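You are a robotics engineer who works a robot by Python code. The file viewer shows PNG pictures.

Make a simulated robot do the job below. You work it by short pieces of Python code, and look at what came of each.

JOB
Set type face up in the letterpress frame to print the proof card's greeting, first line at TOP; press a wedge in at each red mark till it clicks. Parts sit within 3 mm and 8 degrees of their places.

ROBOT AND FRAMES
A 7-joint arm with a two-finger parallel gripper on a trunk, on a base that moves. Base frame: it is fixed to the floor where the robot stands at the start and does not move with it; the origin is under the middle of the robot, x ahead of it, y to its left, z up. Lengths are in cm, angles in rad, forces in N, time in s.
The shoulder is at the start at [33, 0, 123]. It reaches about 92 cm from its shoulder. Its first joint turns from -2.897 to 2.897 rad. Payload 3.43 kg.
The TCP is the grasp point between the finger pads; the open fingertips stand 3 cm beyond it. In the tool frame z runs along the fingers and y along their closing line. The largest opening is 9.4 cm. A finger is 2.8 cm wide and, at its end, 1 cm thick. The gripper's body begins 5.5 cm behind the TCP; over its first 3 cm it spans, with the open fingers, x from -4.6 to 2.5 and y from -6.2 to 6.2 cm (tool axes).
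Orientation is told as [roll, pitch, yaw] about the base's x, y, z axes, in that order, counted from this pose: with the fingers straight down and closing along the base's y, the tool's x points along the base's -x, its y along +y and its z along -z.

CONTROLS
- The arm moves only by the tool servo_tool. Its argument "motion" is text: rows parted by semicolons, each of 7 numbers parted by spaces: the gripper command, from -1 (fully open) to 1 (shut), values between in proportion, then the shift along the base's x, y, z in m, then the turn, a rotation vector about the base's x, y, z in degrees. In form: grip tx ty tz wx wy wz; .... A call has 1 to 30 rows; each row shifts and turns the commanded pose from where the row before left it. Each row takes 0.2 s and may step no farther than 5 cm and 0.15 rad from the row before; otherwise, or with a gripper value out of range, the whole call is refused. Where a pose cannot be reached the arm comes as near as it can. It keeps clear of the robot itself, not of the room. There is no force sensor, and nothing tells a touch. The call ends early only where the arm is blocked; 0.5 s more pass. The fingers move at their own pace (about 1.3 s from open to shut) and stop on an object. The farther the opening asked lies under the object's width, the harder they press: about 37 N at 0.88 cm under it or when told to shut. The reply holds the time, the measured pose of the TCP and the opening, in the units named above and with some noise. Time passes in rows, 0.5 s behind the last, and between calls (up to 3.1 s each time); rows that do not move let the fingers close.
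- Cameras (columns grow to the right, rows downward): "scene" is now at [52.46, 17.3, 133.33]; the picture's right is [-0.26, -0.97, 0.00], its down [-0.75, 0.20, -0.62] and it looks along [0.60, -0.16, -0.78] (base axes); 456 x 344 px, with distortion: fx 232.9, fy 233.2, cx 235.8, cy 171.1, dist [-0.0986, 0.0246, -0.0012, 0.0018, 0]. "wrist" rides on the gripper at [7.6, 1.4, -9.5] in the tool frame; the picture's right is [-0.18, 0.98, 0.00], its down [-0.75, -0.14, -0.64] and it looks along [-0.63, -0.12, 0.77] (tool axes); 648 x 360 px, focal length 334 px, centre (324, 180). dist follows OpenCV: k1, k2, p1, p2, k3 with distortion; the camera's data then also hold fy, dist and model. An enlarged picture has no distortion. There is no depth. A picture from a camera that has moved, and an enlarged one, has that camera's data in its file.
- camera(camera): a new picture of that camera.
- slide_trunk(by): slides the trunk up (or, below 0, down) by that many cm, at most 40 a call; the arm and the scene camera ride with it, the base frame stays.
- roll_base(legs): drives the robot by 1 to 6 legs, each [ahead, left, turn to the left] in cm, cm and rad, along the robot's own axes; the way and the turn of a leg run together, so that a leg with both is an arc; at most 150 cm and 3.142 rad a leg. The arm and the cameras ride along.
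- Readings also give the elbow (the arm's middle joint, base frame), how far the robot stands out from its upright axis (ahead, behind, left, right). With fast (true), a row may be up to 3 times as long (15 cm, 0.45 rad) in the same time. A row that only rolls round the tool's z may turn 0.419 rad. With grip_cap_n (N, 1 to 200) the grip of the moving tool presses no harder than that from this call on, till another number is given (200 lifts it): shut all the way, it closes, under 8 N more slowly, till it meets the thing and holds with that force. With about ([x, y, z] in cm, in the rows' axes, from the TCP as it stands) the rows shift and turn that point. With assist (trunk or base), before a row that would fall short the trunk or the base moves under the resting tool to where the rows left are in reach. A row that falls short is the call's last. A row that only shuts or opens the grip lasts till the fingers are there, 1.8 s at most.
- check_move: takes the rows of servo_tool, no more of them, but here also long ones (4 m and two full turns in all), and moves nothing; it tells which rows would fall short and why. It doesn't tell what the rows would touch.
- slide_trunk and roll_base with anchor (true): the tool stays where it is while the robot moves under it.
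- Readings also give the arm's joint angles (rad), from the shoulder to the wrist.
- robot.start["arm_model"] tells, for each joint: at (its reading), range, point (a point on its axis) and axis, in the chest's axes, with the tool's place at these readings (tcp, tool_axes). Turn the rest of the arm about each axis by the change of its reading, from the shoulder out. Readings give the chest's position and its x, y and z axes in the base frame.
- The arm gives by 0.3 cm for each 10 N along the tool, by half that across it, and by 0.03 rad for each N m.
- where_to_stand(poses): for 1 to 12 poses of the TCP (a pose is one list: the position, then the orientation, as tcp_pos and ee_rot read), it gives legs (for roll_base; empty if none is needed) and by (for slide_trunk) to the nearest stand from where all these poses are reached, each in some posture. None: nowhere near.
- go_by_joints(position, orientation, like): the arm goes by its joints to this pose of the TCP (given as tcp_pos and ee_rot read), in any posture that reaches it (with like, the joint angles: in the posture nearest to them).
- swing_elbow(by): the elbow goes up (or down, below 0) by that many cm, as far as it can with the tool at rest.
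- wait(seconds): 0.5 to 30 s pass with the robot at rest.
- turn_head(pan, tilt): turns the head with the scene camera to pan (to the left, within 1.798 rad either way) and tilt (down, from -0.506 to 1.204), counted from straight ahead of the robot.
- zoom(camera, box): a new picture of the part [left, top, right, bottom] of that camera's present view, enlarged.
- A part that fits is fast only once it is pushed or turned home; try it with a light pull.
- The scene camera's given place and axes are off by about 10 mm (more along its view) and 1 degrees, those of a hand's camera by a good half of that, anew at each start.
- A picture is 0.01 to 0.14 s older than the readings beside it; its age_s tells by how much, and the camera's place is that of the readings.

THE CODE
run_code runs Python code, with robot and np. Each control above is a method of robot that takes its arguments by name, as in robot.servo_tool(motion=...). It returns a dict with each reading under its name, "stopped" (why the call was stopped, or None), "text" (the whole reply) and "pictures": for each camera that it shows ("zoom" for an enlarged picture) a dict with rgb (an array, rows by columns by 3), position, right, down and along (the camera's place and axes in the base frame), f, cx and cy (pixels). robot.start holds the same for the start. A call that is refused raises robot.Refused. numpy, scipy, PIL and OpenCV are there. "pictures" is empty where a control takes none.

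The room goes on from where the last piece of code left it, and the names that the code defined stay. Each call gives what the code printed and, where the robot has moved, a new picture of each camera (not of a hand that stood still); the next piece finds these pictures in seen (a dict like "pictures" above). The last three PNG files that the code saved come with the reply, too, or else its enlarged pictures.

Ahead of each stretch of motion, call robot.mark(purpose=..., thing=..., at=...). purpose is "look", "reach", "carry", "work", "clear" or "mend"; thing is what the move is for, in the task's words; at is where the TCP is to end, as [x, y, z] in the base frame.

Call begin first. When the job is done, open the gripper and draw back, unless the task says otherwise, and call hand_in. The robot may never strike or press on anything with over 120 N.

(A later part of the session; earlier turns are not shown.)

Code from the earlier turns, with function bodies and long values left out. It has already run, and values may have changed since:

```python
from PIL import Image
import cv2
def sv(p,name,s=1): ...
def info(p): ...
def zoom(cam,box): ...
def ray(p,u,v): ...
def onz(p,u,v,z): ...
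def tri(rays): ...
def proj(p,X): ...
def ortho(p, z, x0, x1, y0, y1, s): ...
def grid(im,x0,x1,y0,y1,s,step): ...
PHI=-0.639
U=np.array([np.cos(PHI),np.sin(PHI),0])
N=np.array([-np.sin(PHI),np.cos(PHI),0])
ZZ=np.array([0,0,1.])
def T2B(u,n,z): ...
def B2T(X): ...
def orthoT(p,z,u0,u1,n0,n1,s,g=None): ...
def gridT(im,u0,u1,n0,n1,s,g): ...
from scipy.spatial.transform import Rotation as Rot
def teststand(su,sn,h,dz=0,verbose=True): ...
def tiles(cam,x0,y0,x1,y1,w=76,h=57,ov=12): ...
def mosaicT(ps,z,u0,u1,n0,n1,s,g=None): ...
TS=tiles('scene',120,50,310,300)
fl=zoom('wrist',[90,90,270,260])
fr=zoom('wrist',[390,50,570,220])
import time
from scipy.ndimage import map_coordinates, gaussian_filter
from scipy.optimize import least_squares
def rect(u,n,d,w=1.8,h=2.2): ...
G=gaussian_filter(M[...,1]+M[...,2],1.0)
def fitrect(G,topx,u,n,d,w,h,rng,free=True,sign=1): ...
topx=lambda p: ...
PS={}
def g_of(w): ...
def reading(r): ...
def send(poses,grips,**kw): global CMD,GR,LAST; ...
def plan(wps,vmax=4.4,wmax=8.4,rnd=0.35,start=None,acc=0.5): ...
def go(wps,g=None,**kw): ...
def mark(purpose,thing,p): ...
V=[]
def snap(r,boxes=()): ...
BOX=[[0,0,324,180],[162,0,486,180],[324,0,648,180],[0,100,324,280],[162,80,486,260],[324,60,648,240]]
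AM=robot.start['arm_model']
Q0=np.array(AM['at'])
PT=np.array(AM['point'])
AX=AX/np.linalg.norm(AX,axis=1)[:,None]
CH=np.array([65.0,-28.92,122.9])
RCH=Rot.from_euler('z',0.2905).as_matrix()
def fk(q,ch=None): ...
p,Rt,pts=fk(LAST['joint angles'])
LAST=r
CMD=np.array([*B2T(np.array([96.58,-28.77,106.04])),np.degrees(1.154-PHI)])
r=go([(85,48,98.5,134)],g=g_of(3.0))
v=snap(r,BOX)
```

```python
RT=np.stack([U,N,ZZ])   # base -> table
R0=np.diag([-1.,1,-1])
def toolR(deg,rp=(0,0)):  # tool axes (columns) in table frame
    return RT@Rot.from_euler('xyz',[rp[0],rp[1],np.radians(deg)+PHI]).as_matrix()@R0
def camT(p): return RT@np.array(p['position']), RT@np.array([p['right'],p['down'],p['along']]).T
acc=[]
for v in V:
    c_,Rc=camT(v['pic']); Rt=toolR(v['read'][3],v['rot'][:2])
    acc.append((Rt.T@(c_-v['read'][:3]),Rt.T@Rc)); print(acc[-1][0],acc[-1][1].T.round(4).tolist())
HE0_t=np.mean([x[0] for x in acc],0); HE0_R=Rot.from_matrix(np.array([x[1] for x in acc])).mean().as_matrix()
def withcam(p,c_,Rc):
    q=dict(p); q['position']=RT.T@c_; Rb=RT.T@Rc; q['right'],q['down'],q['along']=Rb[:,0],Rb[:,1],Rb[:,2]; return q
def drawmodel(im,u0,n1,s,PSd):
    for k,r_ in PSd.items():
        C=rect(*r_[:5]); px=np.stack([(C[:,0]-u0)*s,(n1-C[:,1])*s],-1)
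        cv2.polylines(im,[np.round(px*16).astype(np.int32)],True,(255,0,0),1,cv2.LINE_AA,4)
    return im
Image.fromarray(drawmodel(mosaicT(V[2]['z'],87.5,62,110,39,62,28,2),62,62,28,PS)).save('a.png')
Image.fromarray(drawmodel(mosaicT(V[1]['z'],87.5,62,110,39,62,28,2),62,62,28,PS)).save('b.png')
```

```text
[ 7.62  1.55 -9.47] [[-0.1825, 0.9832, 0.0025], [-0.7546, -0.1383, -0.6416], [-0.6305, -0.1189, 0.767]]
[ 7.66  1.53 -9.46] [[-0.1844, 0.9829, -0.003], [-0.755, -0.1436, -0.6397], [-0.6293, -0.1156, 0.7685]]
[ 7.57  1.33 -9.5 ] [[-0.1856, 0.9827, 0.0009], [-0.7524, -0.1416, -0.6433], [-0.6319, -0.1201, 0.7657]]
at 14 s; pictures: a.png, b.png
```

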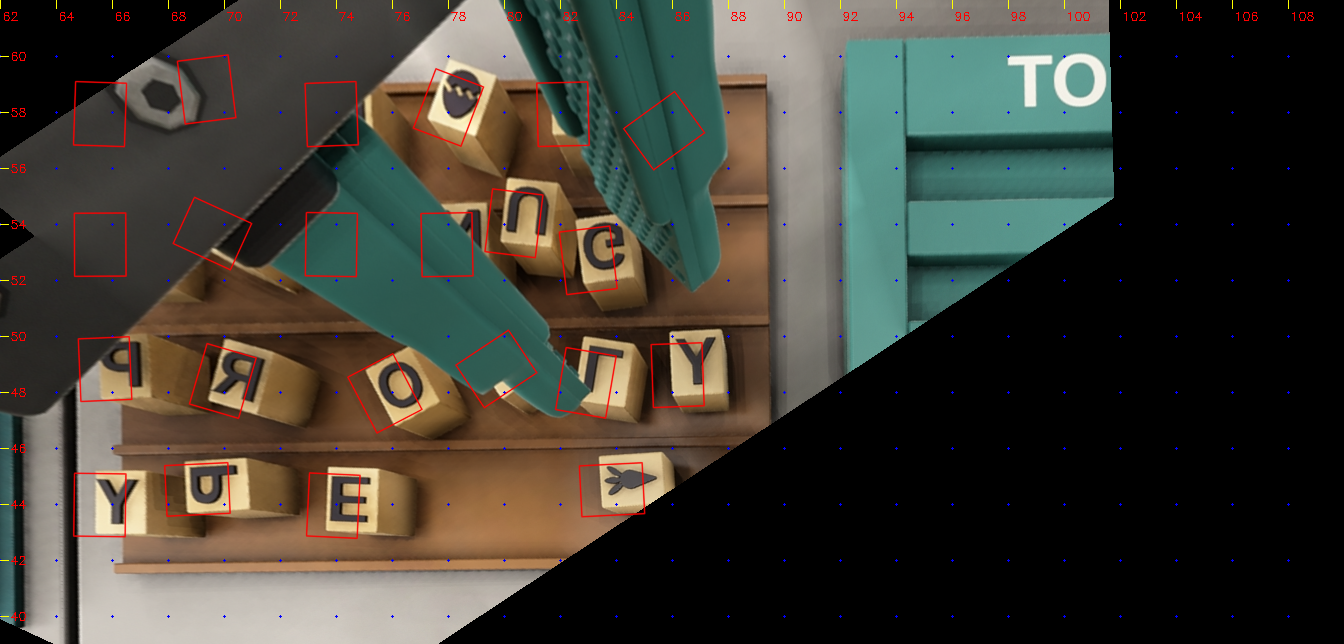

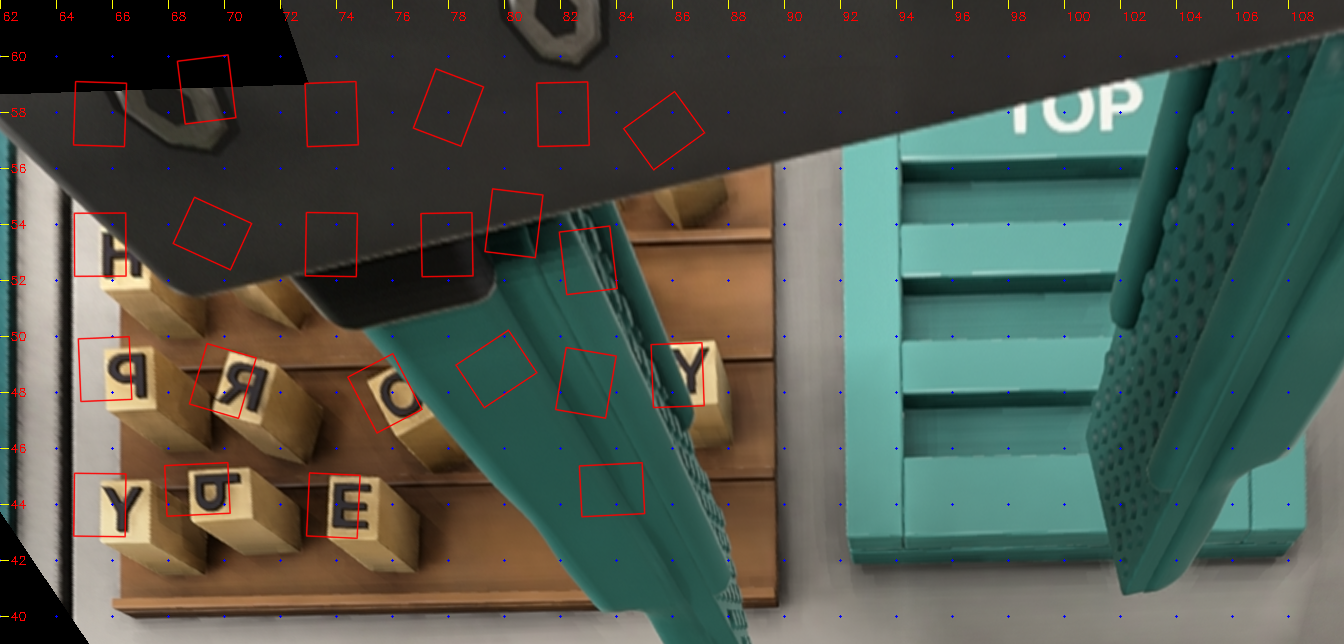

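```python
src=r'''
def Rz(d):
    c,s=np.cos(np.radians(d)),np.sin(np.radians(d)); return np.array([[c,-s,0],[s,c,0],[0,0,1.]])
def rv(x): return cv2.Rodrigues(np.asarray(x,float))[0]
def piece_edges(u,n,d,w,h,z):
    C=np.c_[rect(u,n,d,w,h),np.full(4,z)]; return [(C[e],C[(e+1)%4]) for e in range(4)]
def frame_edges(F):
    u0,n0,d,z,L,w,p,bl,br,ht,hb=F; R=Rz(d); o=np.array([u0,n0,z]); E={}
    for k in range(3):
        y=(1-k)*p; C=np.array([[0,y-w/2,0],[L,y-w/2,0],[L,y+w/2,0],[0,y+w/2,0]])@R.T+o
        for e in range(4): E[('F',k,e)]=(C[e],C[(e+1)%4])
    C=np.array([[-bl,-hb,0],[L+br,-hb,0],[L+br,ht,0],[-bl,ht,0]])@R.T+o
    for e in range(4): E[('F',3,e)]=(C[e],C[(e+1)%4])
    return E
def occluded(c,X,boxes):
    """boxes: (R,t,lo,hi) ; segment c->X"""
    occ=np.zeros(len(X),bool)
    for R,t,lo,hi in boxes:
        o=(c-t)@R; d=(X-c)@R; d=np.where(abs(d)<1e-9,1e-9,d)
        t1=(np.array(lo)-o)/d; t2=(np.array(hi)-o)/d
        tn=np.minimum(t1,t2).max(1); tf=np.maximum(t1,t2).min(1)
        occ|=(tn<tf)&(tn<0.995)&(tf>0)
    return occ
def hand_boxes(Rt,t,op,m=0.25):
    B=[(Rt,t,(-4.7,-7,-9),(2.5+m,7,-5.4+m))]
    for s in(1,-1):
        for th,z0,z1 in((1.0,0,3.0),(1.8,-6,1.3)):
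            ys=sorted([s*(op/2-m-0.1),s*(op/2+th+m)]); B.append((Rt,t,(-1.45-m,ys[0],z0),(1.45+m,ys[1],z1+m)))
    return B
def piece_box(u,n,d,w,h,z,m=0.1,H=2.4): return (Rz(d),np.array([u,n,z]),(-w/2-m,-h/2-m,-H),(w/2+m,h/2+m,0.1+m))
def prep(p):
    if 'g' not in p: p['g']=cv2.GaussianBlur(np.asarray(p['rgb']).astype(np.float32),(0,0),1.0)
    return p['g']
def find_edge(pics,c,Rc,A,B,rng,kind,boxes,ns=6,nr=None,lo=.15,hi=.85,minc=6):
    t=(B-A)/np.linalg.norm(B-A); nr=np.array([t[1],-t[0],0]) if nr is None else nr
    X=A+np.linspace(lo,hi,ns)[:,None]*(B-A)
    ok=~(occluded(c,X,boxes)|occluded(c,X+nr*rng*.7,boxes)|occluded(c,X-nr*rng*.7,boxes)); out=[]
    ss=np.linspace(-rng,rng,41); tt=np.linspace(-.06,.06,5)
    for x in X[ok]:
        Q=(x+ss[:,None,None]*nr+tt[None,:,None]*t-c)@Rc
        if Q[...,2].min()<1: continue
        xy=Q[...,:2]/Q[...,2:]; best=None
        for p in pics:
            px=xy*p['f']+[p['cx'],p['cy']]+PXO; H_,W_=p['rgb'].shape[:2]
            if px.min()>3 and px[...,0].max()<W_-4 and px[...,1].max()<H_-4 and (best is None or p['f']>best[0]['f']): best=(p,px)
        if best is None: continue
        p,px=best; pr=cv2.remap(prep(p),px[...,0].astype(np.float32),px[...,1].astype(np.float32),cv2.INTER_LINEAR).mean(1)
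        gr=gaussian_filter(np.gradient(pr,axis=0),(1.0,0))
        if kind=='piece': g=-(gr[:,1]+gr[:,2])/2
        elif kind=='slot': g=(gr[:,1]+gr[:,2])/2
        elif kind=='red': g=-gr[:,0]+gr[:,1]*1.0
        else: g=np.linalg.norm(gr,axis=1)/1.5
        k=int(np.argmax(g))
        if k<2 or k>38 or g[max(0,k-5):k+6].sum()<minc: continue
        den=g[k-1]-2*g[k]+g[k+1]; kk=k+(0.5*(g[k-1]-g[k+1])/den if den<0 else 0)
        q=(x+(-rng+kk/40*2*rng)*nr-c)@Rc; out.append(q[:2]/q[2])
    return out
def line_res(c,Rc,A,B,xy):
    a=(A-c)@Rc;b=(B-c)@Rc;l=np.cross(a,b)
    return (l[:,0]*xy[:,0]+l[:,1]*xy[:,1]+l[:,2])/np.hypot(l[:,0],l[:,1])*np.linalg.norm((a+b)/2,axis=1)
'''
exec(src); PXO=np.array([-0.5,-0.5])
# frame from the scene mosaic, rough
F=np.array([93.6,51.33,-0.25,87.2,12.62,2.38,4.3,2.1,2.05,9.02,8.38])
W_,H_,ZT=1.82,2.255,87.5
def draw(pic,c,Rc,edges,obs=None,s=2):
    im=cv2.resize(np.asarray(pic['rgb']).astype(np.uint8),None,fx=s,fy=s,interpolation=cv2.INTER_CUBIC)
    def px(xy): return tuple(int(round(v*16)) for v in ((np.array(xy)*pic['f']+[pic['cx'],pic['cy']]+PXO+0.5)*s-0.5))
    for A,B in edges:
        a=(A-c)@Rc;b=(B-c)@Rc
        if a[2]>1 and b[2]>1: cv2.line(im,px(a[:2]/a[2]),px(b[:2]/b[2]),(255,0,0),1,cv2.LINE_AA,4)
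    for o in obs or []: cv2.circle(im,px(o[1]),28,(0,0,255),-1,cv2.LINE_AA,4)
    return im
# first alignment of the hand views from hand-read corners (ortho position in that view -> model corner)
def corr(v,pairs):
    c,Rc=camT(v['pic']); out=[]
    for (uu,nn),X in pairs:
        q=(np.array([uu,nn,87.5])-c)@Rc; out.append((q[:2]/q[2],np.array(X)))
    return out
def pc(k,i): return [*rect(*PS[k][:5])[i],87.5]
o2=lambda x,y:(62+x/28,62-y/28)
C2=corr(V[2],[(o2(96,471),pc('Y2',3)),(o2(96,535),pc('Y2',0)),(o2(326,529),pc('E2',0)),(o2(329,467),pc('E2',3)),(o2(670,331),pc('Y1',3)),(o2(672,394),pc('Y1',0)),(o2(600,455),pc('carrot',2)),(o2(508,179),pc('U',1)),(o2(451,60),pc('egg',1)),(o2(848,41),(91.45,60.35,87.2))])
C1=corr(V[1],[(o2(102,481),pc('Y2',3)),(o2(101,543),pc('Y2',0)),(o2(328,537),pc('E2',0)),(o2(331,476),pc('E2',3)),(o2(105,349),pc('P1',3)),(o2(713,342),pc('Y1',2)),(o2(848,536),(91.4,43.0,87.2)),(o2(903,158),(93.6,56.82,87.2))])
for v,Cc in((V[2],C2),(V[1],C1),(V[0],None)):
    c,Rc=camT(v['pic'])
    if Cc is not None:
        def f(x): 
            q=(np.array([o[1] for o in Cc])-c-x[:3])@(Rc@rv(x[3:])); return (q[:,:2]/q[:,2:]-np.array([o[0] for o in Cc])).ravel()*25
        s=least_squares(f,np.zeros(6)); print(s.x*[1,1,1,57,57,57],abs(s.fun).max())
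    v['c'],v['R']=c+s.x[:3],Rc@rv(s.x[3:])
```

```text
[ 0.73 -1.73 -2.42 -6.68  0.72 -0.12] 2.8752080048131274
[ 2.55 -1.   -4.55 -5.91  5.31  1.12] 1.4558565774481473
at 14 s; pictures: none, as the robot has not moved
```

```python
C2[2]=(C2[2][0],np.array(pc('E2',2)));C2[3]=(C2[3][0],np.array(pc('E2',1)));C1[2]=(C1[2][0],np.array(pc('E2',2)));C1[3]=(C1[3][0],np.array(pc('E2',1)))
for v,Cc in((V[2],C2),(V[1],C1),(V[0],None)):
    c,Rc=camT(v['pic'])
    if Cc is not None:
        def f(x): 
            q=(np.array([o[1] for o in Cc])-c-x[:3])@(Rc@rv(x[3:])); return (q[:,:2]/q[:,2:]-np.array([o[0] for o in Cc])).ravel()*25
        s=least_squares(f,np.zeros(6)); print(s.x*[1,1,1,57,57,57],abs(s.fun).max())
    v['c'],v['R']=c+s.x[:3],Rc@rv(s.x[3:])
PP={k:np.array(p[:3]) for k,p in PS.items()}   # current piece poses
PP['heart']=np.array(fitrect(G,topx,85.7,57.35,126,1.82,2.25,[.14,.09,.06],free=False)[:3])
ZP={k:ZT for k in PP}
def all_edges(PP,ZP,F,w,h):
    E=frame_edges(F)
    for k,p in PP.items():
        for e,AB in enumerate(piece_edges(*p,w,h,ZP[k])): E[('P',k,e)]=AB
    return E
def tool_of(c,Rc):
    Rt=Rc@HE_R.T; return Rt,c-Rt@HE_t
HE_t,HE_R=HE0_t.copy(),HE0_R.copy()
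def observe(v,rng,skip=(),extra=()):
    c,Rc=v['c'],v['R']; E=all_edges(PP,ZP,F,W_,H_); obs=[]
    hb=(hand_boxes(*tool_of(c,Rc),v['open']) if 'open' in v else [])+list(extra)
    pb={k:piece_box(*p,W_,H_,ZP[k]) for k,p in PP.items()}
    for key,(A,B) in E.items():
        if key[1] in skip: continue
        q=((A+B)/2-c)@Rc
        if key[0]=='P':
            if q[2]<2 or abs(q[0]/q[2])>1.2: continue
            bx=[b_ for k,b_ in pb.items() if k!=key[1] and k not in skip and np.linalg.norm(b_[1]-A)<4]
            o=find_edge(v['z'],c,Rc,A,B,rng,'piece',hb+bx,ns=5)
        else:
            bx=[b_ for k,b_ in pb.items() if b_[1][0]>90 and k not in skip]
            o=find_edge(v['z'],c,Rc,A,B,rng*1.3,'slot' if key[1]<3 else 'any',hb+bx,ns=5 if np.linalg.norm(B-A)<4 else 24,lo=.15 if np.linalg.norm(B-A)<4 else .03,hi=.85 if np.linalg.norm(B-A)<4 else .97)
        obs+=[(key,x) for x in o]
    v['obs']=obs; return obs
SV=dict(z=TS); SV['c'],SV['R']=camT(TS[0]); SV['c0'],SV['R0']=camT(TS[0])
PXO=np.array([0.,0.])
for v in [SV]+V: print(len(observe(v,0.13)))
E=all_edges(PP,ZP,F,W_,H_)
Image.fromarray(draw(V[2]['pic'],V[2]['c'],V[2]['R'],E.values(),V[2]['obs'],2)).save('a.png')
Image.fromarray(draw(V[1]['pic'],V[1]['c'],V[1]['R'],E.values(),V[1]['obs'],2)).save('b.png')
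for p in V[2]['z']: print(p['f'],p['cx'],p['cy'])
```

```text
[-0.49 -0.67 -0.57 -1.41 -0.09  0.69] 0.18248482785014133
[-0.58 -0.46 -0.21 -0.71  0.07  0.62] 0.17537277647659832
709
215
199
267
667.5 648.0 360.0
667.5 324.0 360.0
667.5 0.0 360.0
667.5 648.0 160.0
667.5 324.0 200.0
667.5 0.0 240.0
at 14 s; pictures: a.png, b.png
```

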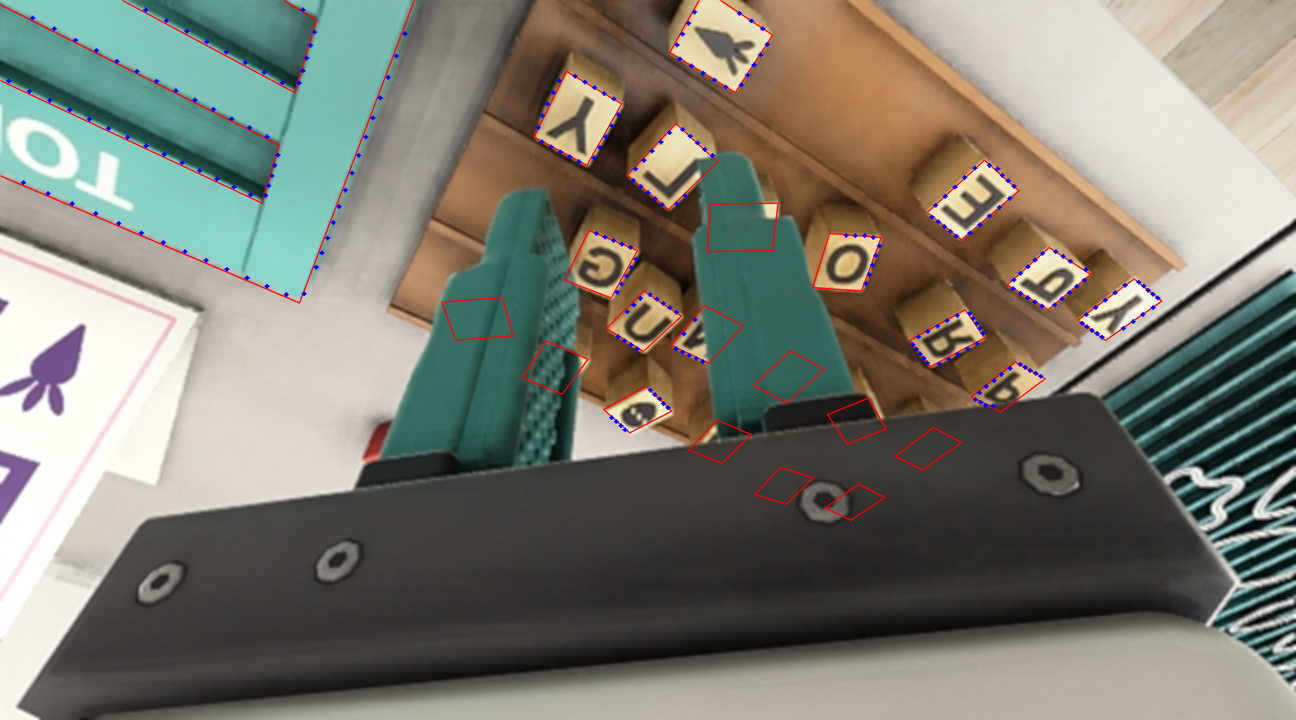

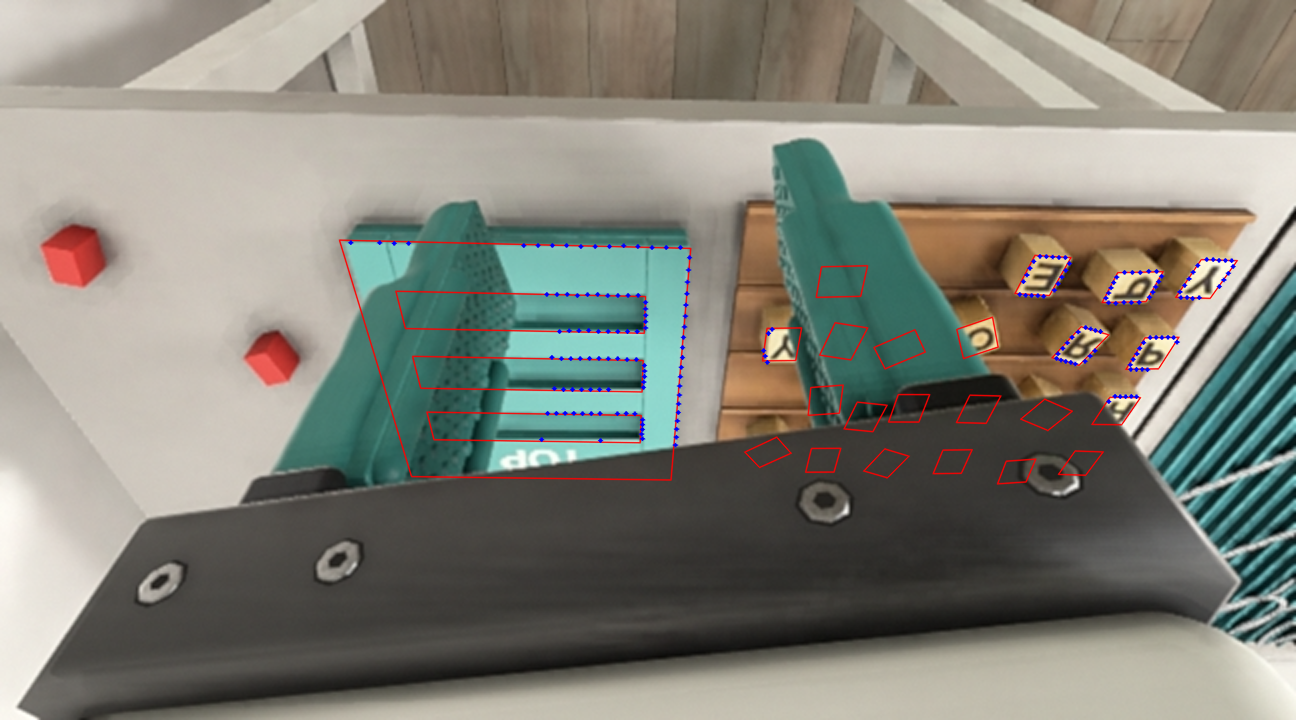

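```python
PXO=np.array([-0.5,-0.5])
z3=zoom('wrist',[245,65,395,160]); info(z3); sv(z3,'a.png',2)
p=V[1]['z'][1]; info({k:x for k,x in p.items() if k!='g'}); sv(p,'b.png',2)
```

```text
{'position': array([ 96.46, -19.83, 108.01]), 'right': array([-1.  ,  0.06,  0.  ]), 'down': array([0.04, 0.77, 0.64]), 'along': array([ 0.03,  0.64, -0.77]), 'f': 1264.7, 'cx': 339.2, 'cy': 435.8, 'age_s': 0.047, 'rgb': (360, 648, 3)}
{'position': array([ 92.05, -35.19, 115.46]), 'right': array([-0.82,  0.57,  0.  ]), 'down': array([0.44, 0.63, 0.64]), 'along': array([ 0.36,  0.53, -0.77]), 'f': 667.5, 'cx': 324.0, 'cy': 360.0, 'age_s': 0.048, 'rgb': (360, 648, 3)}
at 14 s; pictures: a.png, b.png
```

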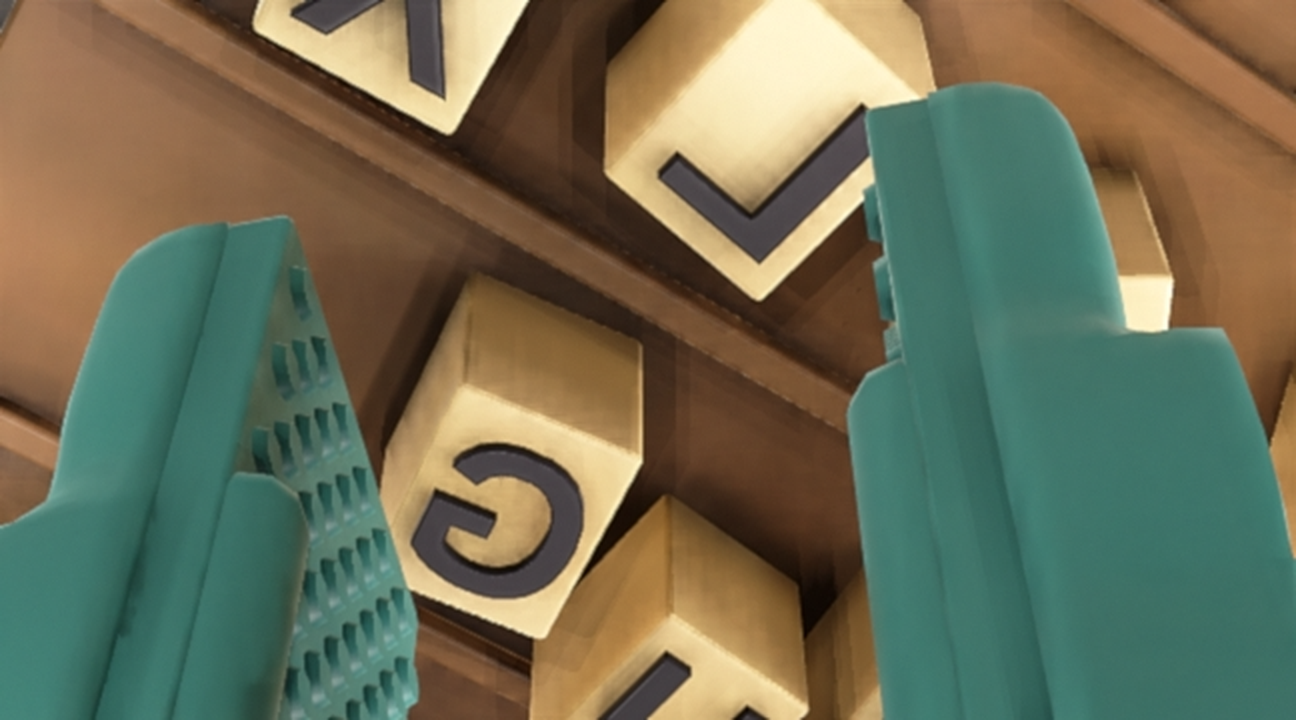

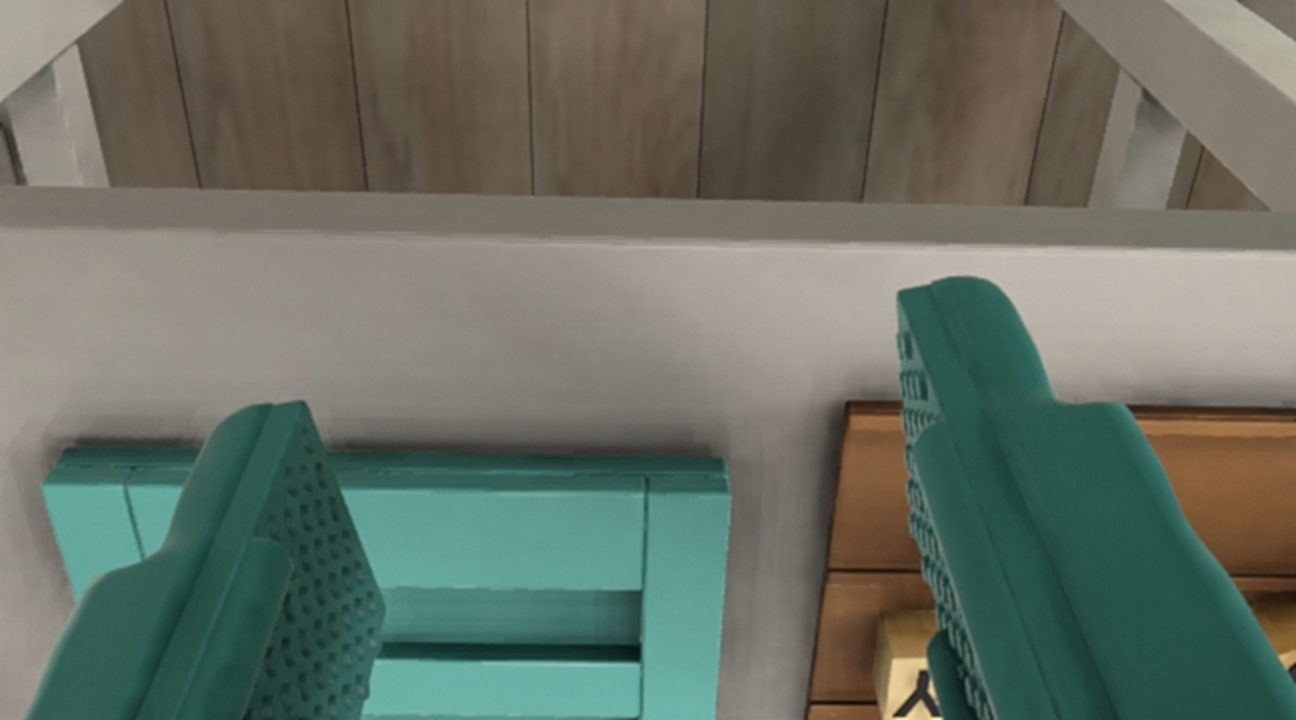

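```python
def nxy(p,x,y,s=2): return np.array([(x/s-p['cx'])/p['f'],(y/s-p['cy'])/p['f']])
FO=[(9.41,-1,1,nxy(fl,733,72)),(9.41,-1,-1,nxy(fl,834,286)),(9.41,1,1,nxy(fr,435,62)),(9.41,1,-1,nxy(fr,432,321)),
    (5.98,-1,1,nxy(p,304,400)),(5.98,-1,-1,nxy(p,385,603)),(5.98,1,1,nxy(p,897,290)),
    (2.99,-1,1,nxy(z3,291,215)),(2.99,-1,-1,nxy(z3,417,618)),(2.99,1,1,nxy(z3,865,108))]
FG=np.array([1.3,3.0,0.15])
def campose_from_reading(v):
    # tool pose implied by the picture's given camera place (same readings), averaged with the reading
    return v['read'][:3],toolR(v['read'][3],v['rot'][:2])
def BA(views,use_scene=True,verbose=True):
    global HE_t,HE_R,F,W_,H_,ZT,FG
    keys=list(PP); nk=len(keys)
    x0=[HE_t,Rot.from_matrix(HE0_R.T@HE_R).as_rotvec(),F,[W_,H_,ZT],FG,np.concatenate([PP[k] for k in keys])]
    allv=([SV] if use_scene else [])+views
    x0=np.concatenate(x0+[np.zeros(6*len(allv))]); i0=23+3*nk
    def unpack(x):
        return x[:3],HE0_R@rv(x[3:6]),x[6:17],x[17:20],x[20:23],{k:x[23+3*i:26+3*i] for i,k in enumerate(keys)}
    def f(x,split=False):
        ht,hR,F_,(w,h,zt),fg,pp=unpack(x); E=all_edges(pp,{k:zt for k in pp},F_,w,h); out=[]
        for i,v in enumerate(allv):
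            d=x[i0+6*i:i0+6*i+6]; c=v['c']+d[:3]; Rc=v['R']@rv(d[3:])
            AB=np.array([E[o[0]] for o in v['obs']]); r_=line_res(c,Rc,AB[:,0],AB[:,1],np.array([o[1] for o in v['obs']]))/0.03
            out.append(np.sign(r_)*np.sqrt(np.log1p(r_**2)))
            if v is SV: out.append(np.r_[(c-v['c0'])/1.0,cv2.Rodrigues(v['R0'].T@Rc)[0].ravel()/0.017])
            else:
                Rt=Rc@hR.T; t=c-Rt@ht; t_,R_=campose_from_reading(v)
                c_,Rc_=camT(v['pic']); R2=Rc_@HE0_R.T; t2=c_-R2@HE0_t
                out.append(np.r_[(t-t_)/0.07,cv2.Rodrigues(R_.T@Rt)[0].ravel()/0.002])
        for op,sy,sx,xy in FO:
            q=(np.array([sx*fg[0],sy*(op/2+fg[2]),fg[1]])-ht)@hR; out.append((q[:2]/q[2]-xy)*q[2]/0.02)
        out.append(np.r_[(ht-HE0_t)/0.5,x[3:6]/0.01,(fg-[1.35,3.0,0.15])/[0.1,0.07,0.3]])
        return out if split else np.concatenate(out)
    s=least_squares(f,x0,x_scale='jac',max_nfev=25); x=s.x
    parts=f(x,True); cov=np.linalg.pinv(s.jac.T@s.jac); sd=np.sqrt(np.diag(cov))
    HE_t,HE_R,F,(W_,H_,ZT),FG,pp=unpack(x.copy())
    for k in keys: PP[k]=pp[k]; ZP[k]=ZT
    for i,v in enumerate(allv):
        d=x[i0+6*i:i0+6*i+6]; v['c']=v['c']+d[:3]; v['R']=v['R']@rv(d[3:])
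        if verbose: print('view',i,'med',np.median(abs(parts[2*i])).round(2),'prior',parts[2*i+1])
    if verbose:
        with np.printoptions(precision=3):
            print('HE',HE_t,np.degrees(x[3:6]),'sd',sd[:3],np.degrees(sd[3:6])); print('F',F,'\n sd',sd[6:17]); print('whz',x[17:20],sd[17:20],'FG',FG,sd[20:23]); print('fingers',np.concatenate(parts[2*len(allv):-1]).round(1))
for rng in (0.14,0.1):
    for v in [SV]+V: observe(v,rng)
    t_=time.time(); BA(V); print(time.time()-t_)
print({k:PP[k].round(2).tolist() for k in PP})
```

```text
view 0 med 0.19 prior [ 1.17  0.65 -0.04 -0.24 -0.11 -1.07]
view 1 med 0.41 prior [-0.92  0.18 -0.08  0.61 -0.11 -0.79]
view 2 med 0.44 prior [-1.38 -0.33 -0.14 -0.84  0.21  0.08]
view 3 med 0.27 prior [ 2.22  0.1   0.22 -0.11 -0.17 -0.1 ]
HE [ 7.157  1.509 -9.851] [-0.625  0.521  0.225] sd [0.04  0.027 0.092] [0.093 0.099 0.081]
F [93.665 51.725  0.914 88.296 12.296  2.294  4.172  2.033  1.952  8.731  8.155] 
 sd [0.051 0.112 0.121 0.162 0.064 0.012 0.021 0.012 0.016 0.044 0.041]
whz [ 1.756  2.173 88.974] [0.009 0.011 0.159] FG [1.371 3.007 0.095] [0.01  0.069 0.017]
fingers [-0.6 -1.5 -0.1 -0.5  0.5  1.1 -0.9 -2.4  0.7 -1.2  0.5  2.5 -0.2  1.  -0.1 -0.2 -0.6  0.8  0.7  0.8]
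5.956312894821167
view 0 med 0.19 prior [ 1.2   0.64 -0.06 -0.27 -0.12 -1.1 ]
view 1 med 0.39 prior [-0.87  0.33  0.08  0.55  0.06 -0.74]
view 2 med 0.38 prior [-1.23 -0.51 -0.18 -0.79 -0.21  0.12]
view 3 med 0.28 prior [ 2.02  0.14  0.11 -0.17  0.1  -0.12]
HE [ 7.142  1.503 -9.857] [-0.559  0.532  0.232] sd [0.042 0.027 0.092] [0.107 0.103 0.082]
F [93.665 51.731  0.941 88.258 12.29   2.294  4.171  2.034  1.948  8.73   8.144] 
 sd [0.052 0.112 0.124 0.164 0.064 0.012 0.021 0.013 0.016 0.045 0.041]
whz [ 1.754  2.169 88.968] [0.01  0.012 0.161] FG [1.37  3.007 0.094] [0.01  0.069 0.017]
fingers [-0.6 -1.4 -0.1 -0.5  0.5  1.1 -0.9 -2.5  0.8 -1.2  0.5  2.5 -0.2  1.  -0.1 -0.2 -0.6  0.8  0.7  0.8]
2.90657639503479
{'A': [66.39, 57.5, -0.79], 'B': [70.03, 58.4, 8.43], 'D': [74.34, 57.63, 3.09], 'egg': [78.34, 57.92, 160.88], 'E1': [82.27, 57.76, 2.4], 'heart': [85.73, 57.16, 128.78], 'H': [66.46, 53.02, 1.67], 'S': [70.32, 53.47, 66.39], 'N1': [74.42, 53.16, 0.2], 'N2': [78.39, 53.23, 2.14], 'U': [80.67, 53.99, 174.2], 'G': [83.25, 52.76, 187.66], 'P1': [66.71, 48.75, 3.14], 'R': [70.77, 48.41, -15.15], 'O': [76.35, 48.08, 28.4], 'T': [80.17, 48.99, -55.25], 'L': [83.25, 48.57, 171.45], 'Y1': [86.4, 48.88, 3.22], 'Y2': [66.62, 44.08, 0.18], 'P2': [69.96, 44.67, 93.77], 'E2': [74.65, 44.19, 178.47], 'carrot': [84.22, 44.9, 93.86]}
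at 14 s; pictures: none, as the robot has not moved
```

```python
OFF=0.7
def grasp_pose(k,off=OFF,dz=0,d=None):
    u,n,d_=PP[k]; d=d_ if d is None else d
    return np.array([u+off*np.cos(np.radians(d)),n+off*np.sin(np.radians(d)),ZT+3.0-0.9+dz,d])
g=grasp_pose('egg'); print(g)
mark('reach','egg type',g)
r=go([g+[0,0,2.4,0]]); print(r['elbow'])
def predict(v):
    t,Rt=v['read'][:3],toolR(v['read'][3],v['rot'][:2]); v['c']=t+Rt@HE_t; v['R']=Rt@HE_R
def pnp(v,rngs=(0.2,0.1,0.07),skip=(),extra=(),prior=(0.15,0.004),verbose=True):
    c0,R0_=v['c'].copy(),v['R'].copy(); Rt0,t0=tool_of(c0,R0_); E=all_edges(PP,ZP,F,W_,H_); x=np.zeros(6)
    def cam(x):
        Rt=rv(x[3:])@Rt0; return t0+x[:3]+Rt@HE_t,Rt@HE_R
    for rng in rngs:
        obs=observe(v,rng,skip,extra); AB=np.array([E[o[0]] for o in obs]); xy=np.array([o[1] for o in obs])
        def f(x):
            r_=line_res(*cam(x),AB[:,0],AB[:,1],xy)/0.025
            return np.r_[np.sign(r_)*np.sqrt(np.log1p(r_**2)),x[:3]/prior[0],x[3:]/prior[1]]
        s=least_squares(f,x,x_scale=[1,1,1,.05,.05,.05]); x=s.x; v['c'],v['R']=cam(x)
    Rt,t=tool_of(v['c'],v['R']); v['t'],v['Rt']=t,Rt
    v['deg']=np.degrees(np.arctan2(-Rt[0,1],Rt[1,1])); v['deg']+=360*np.round((v['cmd'][3]-v['deg'])/360)
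    tip=t+3*Rt[:,2]; v['tip']=tip; v['eff']=np.r_[tip+[0,0,3],v['deg']]
    sd=np.sqrt(np.diag(np.linalg.inv(s.jac.T@s.jac)))
    if verbose:
        with np.printoptions(precision=3): print('pnp n=%d med=%.2f'%(len(obs),np.median(abs(s.fun[:-6]))),'tip-cmd',v['eff']-v['cmd'],'tilt(deg u,n)',np.degrees(Rt[:2,2]).round(2),'sd',sd[:3])
    return v
v=snap(r,BOX); predict(v); pnp(v)
E=all_edges(PP,ZP,F,W_,H_)
Image.fromarray(draw(v['pic'],v['c'],v['R'],E.values(),v['obs'],2)).save('a.png')
```

```text
[ 77.68  58.15  91.07 160.88]
t=15.4 rows=5 cmd [ 77.68  58.15  93.47 160.88] err [ 0.08  0.15 -0.23 -0.39] rp [0.007, 0.0] open 2.99 stop None j [-1.4, 1.1, 1.74, 1.63, -1.09, -1.46, -2.18] trunk [-56.3, 4.7]
[64.74, 3.95, 119.71]
pnp n=63 med=0.51 tip-cmd [-0.041  0.02  -0.181 -0.932] tilt(deg u,n) [-0.25  0.07] sd [0.013 0.021 0.034]
at 15 s; pictures: scene, wrist, a.png
```

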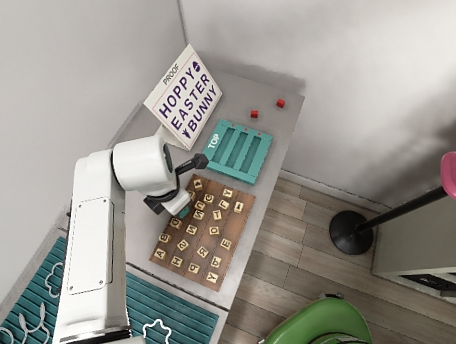

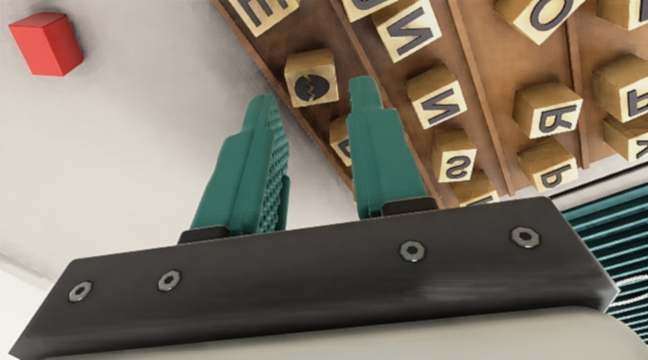

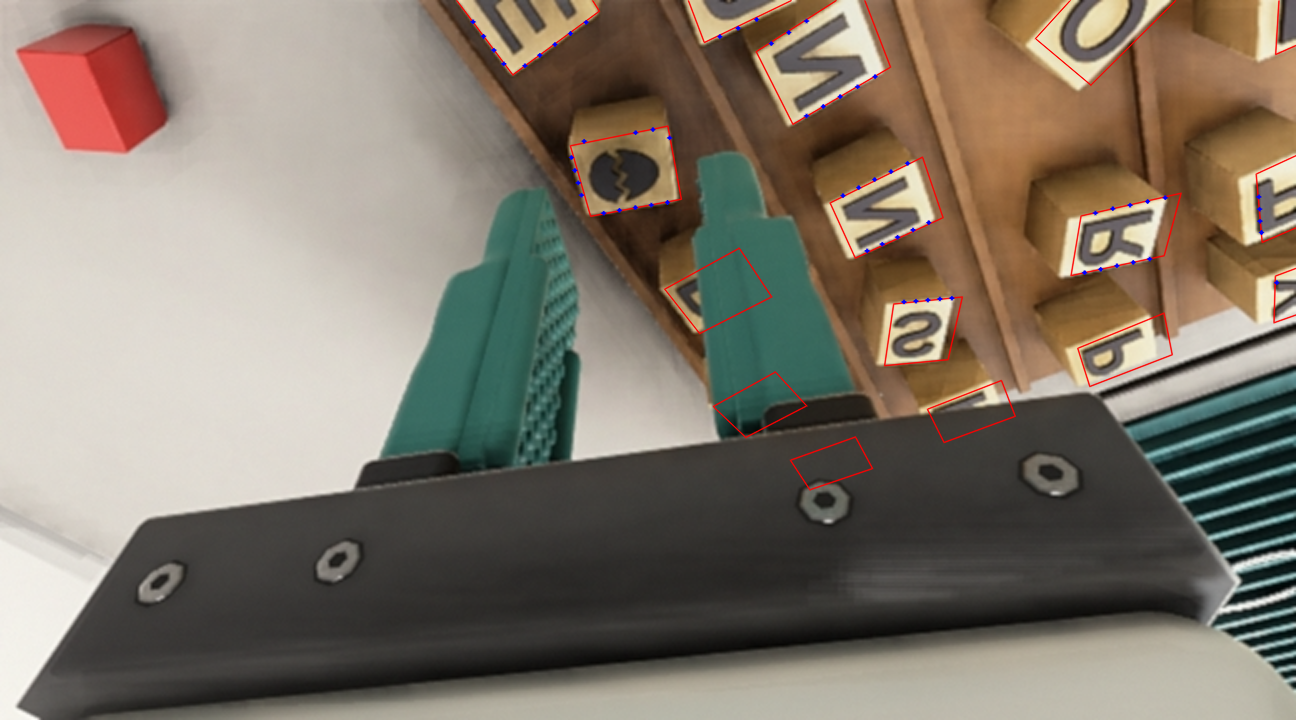

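```python
v=V[3]
cs=[((512,73),'E1',1),((598,12),'E1',2),((589,214),'egg',1),((679,198),'egg',2),((789,123),'N2',3),((884,66),'N2',0),((847,259),'N1',3),((934,220),'N1',0),((1060,277),'R',3),((1148,260),'R',0),((1168,198),'R',1),((1076,385),'P1',3),((877,366),'S',3)]
predict(v)
# match each hand-read corner to the nearest model corner of that piece
Cc=[]
for (x,y),k,_ in cs:
    C=np.c_[rect(*PP[k],W_,H_),np.full(4,ZT)]; q=(C-v['c'])@v['R']; xy=nxy(v['pic'],x,y); i=np.argmin(np.linalg.norm(q[:,:2]/q[:,2:]-xy,axis=1)); Cc.append((xy,C[i]))
c,Rc=v['c'],v['R']
def f(x):
    q=(np.array([o[1] for o in Cc])-c-x[:3])@(Rc@rv(x[3:])); return (q[:,:2]/q[:,2:]-np.array([o[0] for o in Cc])).ravel()*18
s=least_squares(f,np.zeros(6)); print(s.x*[1,1,1,57,57,57],abs(s.fun).max())
v['c'],v['R']=c+s.x[:3],Rc@rv(s.x[3:])
for rng in (0.12,0.08):
    for v_ in [SV]+V: print(len(observe(v_,rng)),end=' ')
    BA(V)
E=all_edges(PP,ZP,F,W_,H_)
Image.fromarray(draw(v['pic'],v['c'],v['R'],E.values(),v['obs'],2)).save('a.png')
```

```text
[-0.06 -0.15  0.2  -0.13  0.24 -0.18] 0.10194414031527899
709 159 151 235 131 view 0 med 0.19 prior [ 1.05  0.74 -0.06 -0.21 -0.08 -1.04]
view 1 med 0.41 prior [-0.57 -0.05 -0.24  0.83 -0.05 -0.35]
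view 2 med 0.43 prior [-0.87 -0.77 -0.42 -0.61 -0.13  0.58]
view 3 med 0.25 prior [ 2.28  1.34 -0.91 -0.1   0.13  0.15]
view 4 med 0.16 prior [-0.91 -0.57  1.57 -0.65 -0.06 -0.67]
HE [ 7.13   1.506 -9.839] [-0.561  0.506  0.263] sd [0.038 0.024 0.091] [0.089 0.088 0.076]
F [93.711 51.87   0.878 88.058 12.364  2.308  4.195  2.044  1.962  8.778  8.213] 
 sd [0.044 0.063 0.109 0.117 0.039 0.008 0.012 0.01  0.014 0.025 0.024]
whz [ 1.764  2.182 88.772] [0.006 0.007 0.115] FG [1.368 3.007 0.089] [0.009 0.069 0.017]
fingers [-0.7 -1.3 -0.1 -0.4  0.5  0.9 -0.7 -2.7  0.8 -1.1  0.5  2.5 -0.3  0.9  0.  -0.2 -0.4  0.8  0.5  0.8]
700 157 151 235 137 view 0 med 0.2 prior [ 1.05  0.76 -0.02 -0.25 -0.06 -1.03]
view 1 med 0.47 prior [-0.55  0.08 -0.21  0.72  0.16 -0.49]
view 2 med 0.45 prior [-0.83 -0.78 -0.39 -0.64 -0.01  0.46]
view 3 med 0.29 prior [ 2.24  1.18 -0.91  0.    0.    0.31]
view 4 med 0.17 prior [-0.94 -0.53  1.51 -0.66 -0.25 -0.52]
HE [ 7.125  1.501 -9.84 ] [-0.538  0.52   0.272] sd [0.038 0.024 0.091] [0.088 0.088 0.077]
F [93.707 51.86   0.869 88.049 12.362  2.306  4.196  2.046  1.966  8.781  8.19 ] 
 sd [0.044 0.063 0.109 0.117 0.039 0.008 0.012 0.01  0.014 0.025 0.024]
whz [ 1.765  2.184 88.757] [0.006 0.007 0.115] FG [1.367 3.007 0.089] [0.009 0.069 0.017]
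fingers [-0.7 -1.2 -0.2 -0.3  0.5  0.8 -0.7 -2.8  0.8 -1.1  0.5  2.5 -0.3  0.9  0.  -0.2 -0.4  0.8  0.5  0.8]
at 15 s; pictures: a.png
```

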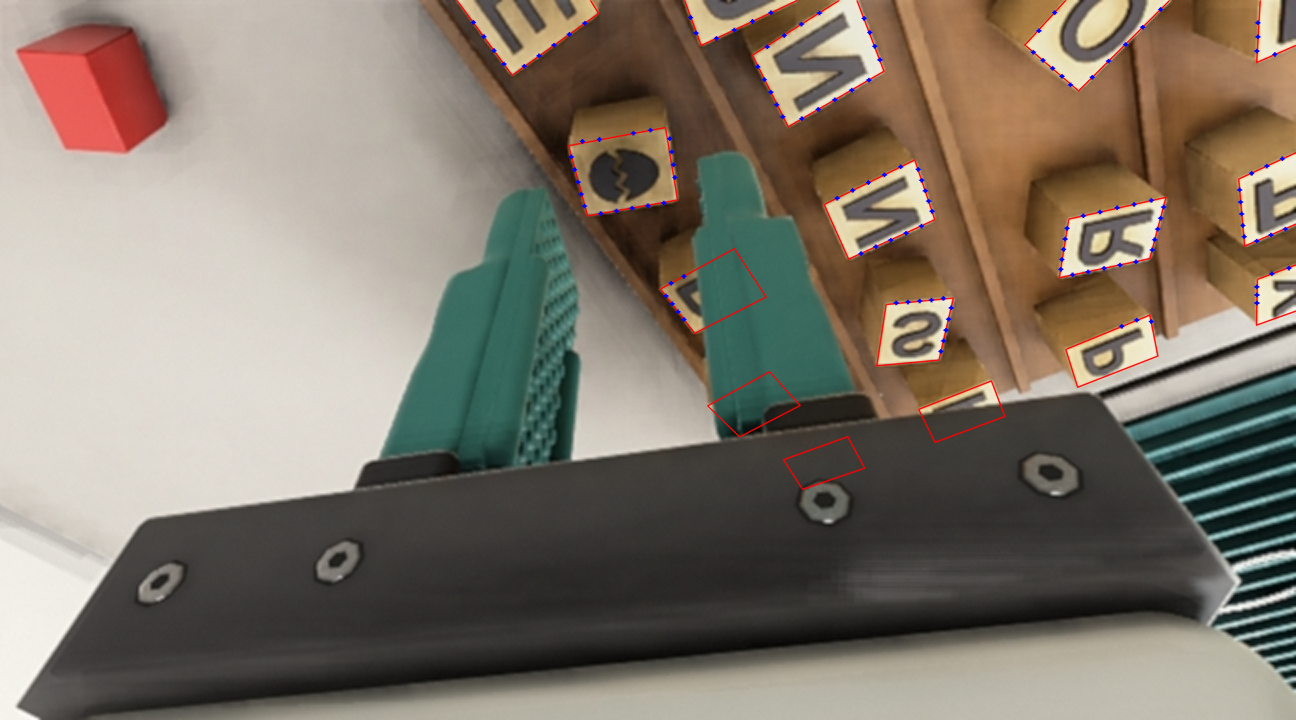

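```python
def sample(v,X):
    Q=(X-v['c'])@v['R']; xy=Q[...,:2]/Q[...,2:]; acc=np.zeros(X.shape);W=np.zeros(X.shape[:-1])
    for p in v['z']:
        uv=(xy*p['f']+[p['cx'],p['cy']]+PXO).astype(np.float32); Hh,Ww=p['rgb'].shape[:2]
        wgt=np.clip(np.minimum(np.minimum(uv[...,0]-2,Ww-3-uv[...,0]),np.minimum(uv[...,1]-2,Hh-3-uv[...,1])),0,20)*p['f']**4
        acc+=wgt[...,None]*cv2.remap(np.asarray(p['rgb']).astype(np.uint8),uv[...,0],uv[...,1],cv2.INTER_CUBIC);W+=wgt
    return (acc/np.maximum(W,1e-6)[...,None]).astype(np.uint8)
def wallimg(v,A,B,up=0.4,down=2.8,s=100,ext=0.3):
    t=(B-A)/np.linalg.norm(B-A); L=np.linalg.norm(B-A)
    a_=np.arange(-ext,L+ext,1/s); z=np.arange(up,-down,-1/s)
    im=sample(v,A+a_[None,:,None]*t+z[:,None,None]*ZZ).copy()
    for zz in np.arange(0,down,0.2):
        y=int(round((up-zz)*s)); cv2.line(im,(0,y),(12,y),(255,0,0),1); cv2.putText(im,'%.1f'%zz,(13,y+4),0,.35,(0,0,255))
    return im
E=all_edges(PP,ZP,F,W_,H_); ims=[]
for v,k in((V[3],'egg'),(V[3],'R'),(V[3],'N1'),(V[2],'E2')):
    best=max(range(4),key=lambda e:np.cross(E[('P',k,e)][1]-E[('P',k,e)][0],ZZ)@(v['c']-E[('P',k,e)][0])/np.linalg.norm(E[('P',k,e)][1]-E[('P',k,e)][0]))
    ims.append(wallimg(v,*E[('P',k,best)]))
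A,B=E[('F',0,2)]; ims.append(wallimg(V[2],B+(A-B)*.02,B+(A-B)*.14)); 
A,B=E[('F',1,2)]; ims.append(wallimg(V[1],B+(A-B)*.02,B+(A-B)*.14)); ims.append(wallimg(SV,*E[('F',1,1)]))
Image.fromarray(np.hstack(ims)).save('a.png')
wz1=zoom('wrist',[0,0,130,90]); sv(wz1,'b.png',2); V[3]['z'].append(wz1)
pnp(V[3],rngs=(0.07,),prior=(1,0.05));
```

```text
pnp n=136 med=0.22 tip-cmd [ 0.001  0.087 -0.125 -0.326] tilt(deg u,n) [-0.2  -0.45] sd [0.009 0.01  0.016]
at 15 s; pictures: a.png, b.png
```

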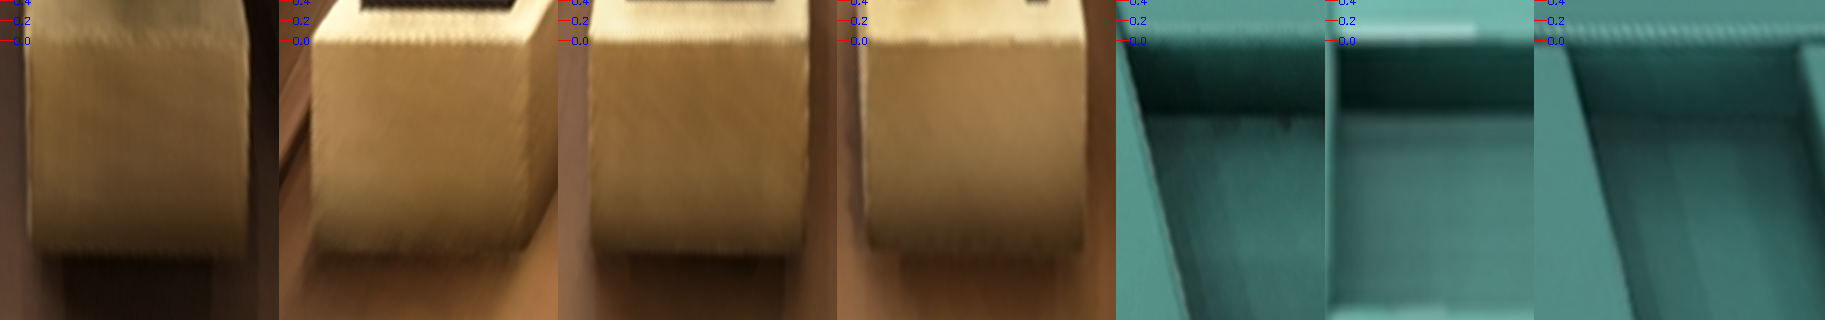

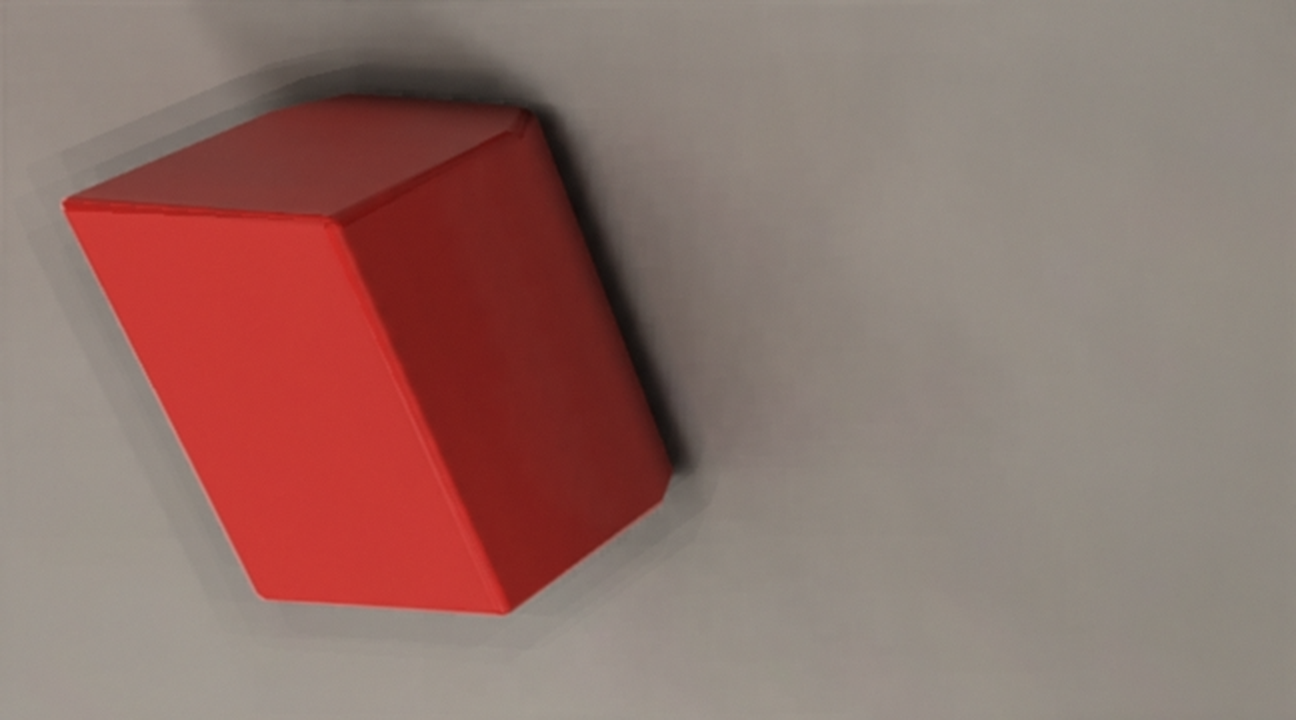

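```python
HP=2.12; DS=0.73; DEP=1.0
def grasp_pose(k,off=OFF,d=None):
    u,n,d_=PP[k]; d=d_ if d is None else d
    return np.array([u+off*np.cos(np.radians(d)),n+off*np.sin(np.radians(d)),ZT+3.0-DEP,d])
g=grasp_pose('egg')-np.array([0,0.06,-0.08,-0.2]); print(g)
GO=g_of(3.0); GC=g_of(1.7)
ps=plan([g],vmax=1.6)
mark('reach','egg type',g)
r=send(ps+[ps[-1]],[GO]*len(ps)+[GC])
v=snap(r,BOX); predict(v); pnp(v,skip=('egg',),extra=[piece_box(*PP['egg'],W_,H_,ZT)])
zz=zoom('wrist',[245,55,395,160]); v['z'].append(zz)
E=all_edges(PP,ZP,F,W_,H_)
Image.fromarray(draw(v['pic'],v['c'],v['R'],E.values(),v['obs'],2)).save('a.png')
Image.fromarray(draw(zz,v['c'],v['R'],E.values(),v['obs'],2)).save('b.png')
```

```text
[ 77.64  58.28  90.84 160.61]
t=17.0 rows=4 cmd [ 77.64  58.28  90.84 160.61] err [ 0.06  0.11 -0.05 -0.24] rp [0.002, 0.001] open 2.12 stop None j [-1.39, 1.08, 1.76, 1.58, -1.07, -1.4, -2.15] trunk [-56.3, 4.7]
pnp n=87 med=0.22 tip-cmd [-0.052  0.161 -0.072 -0.107] tilt(deg u,n) [ 0.01 -0.25] sd [0.01  0.007 0.021]
at 17 s; pictures: scene, wrist, a.png, b.png
```

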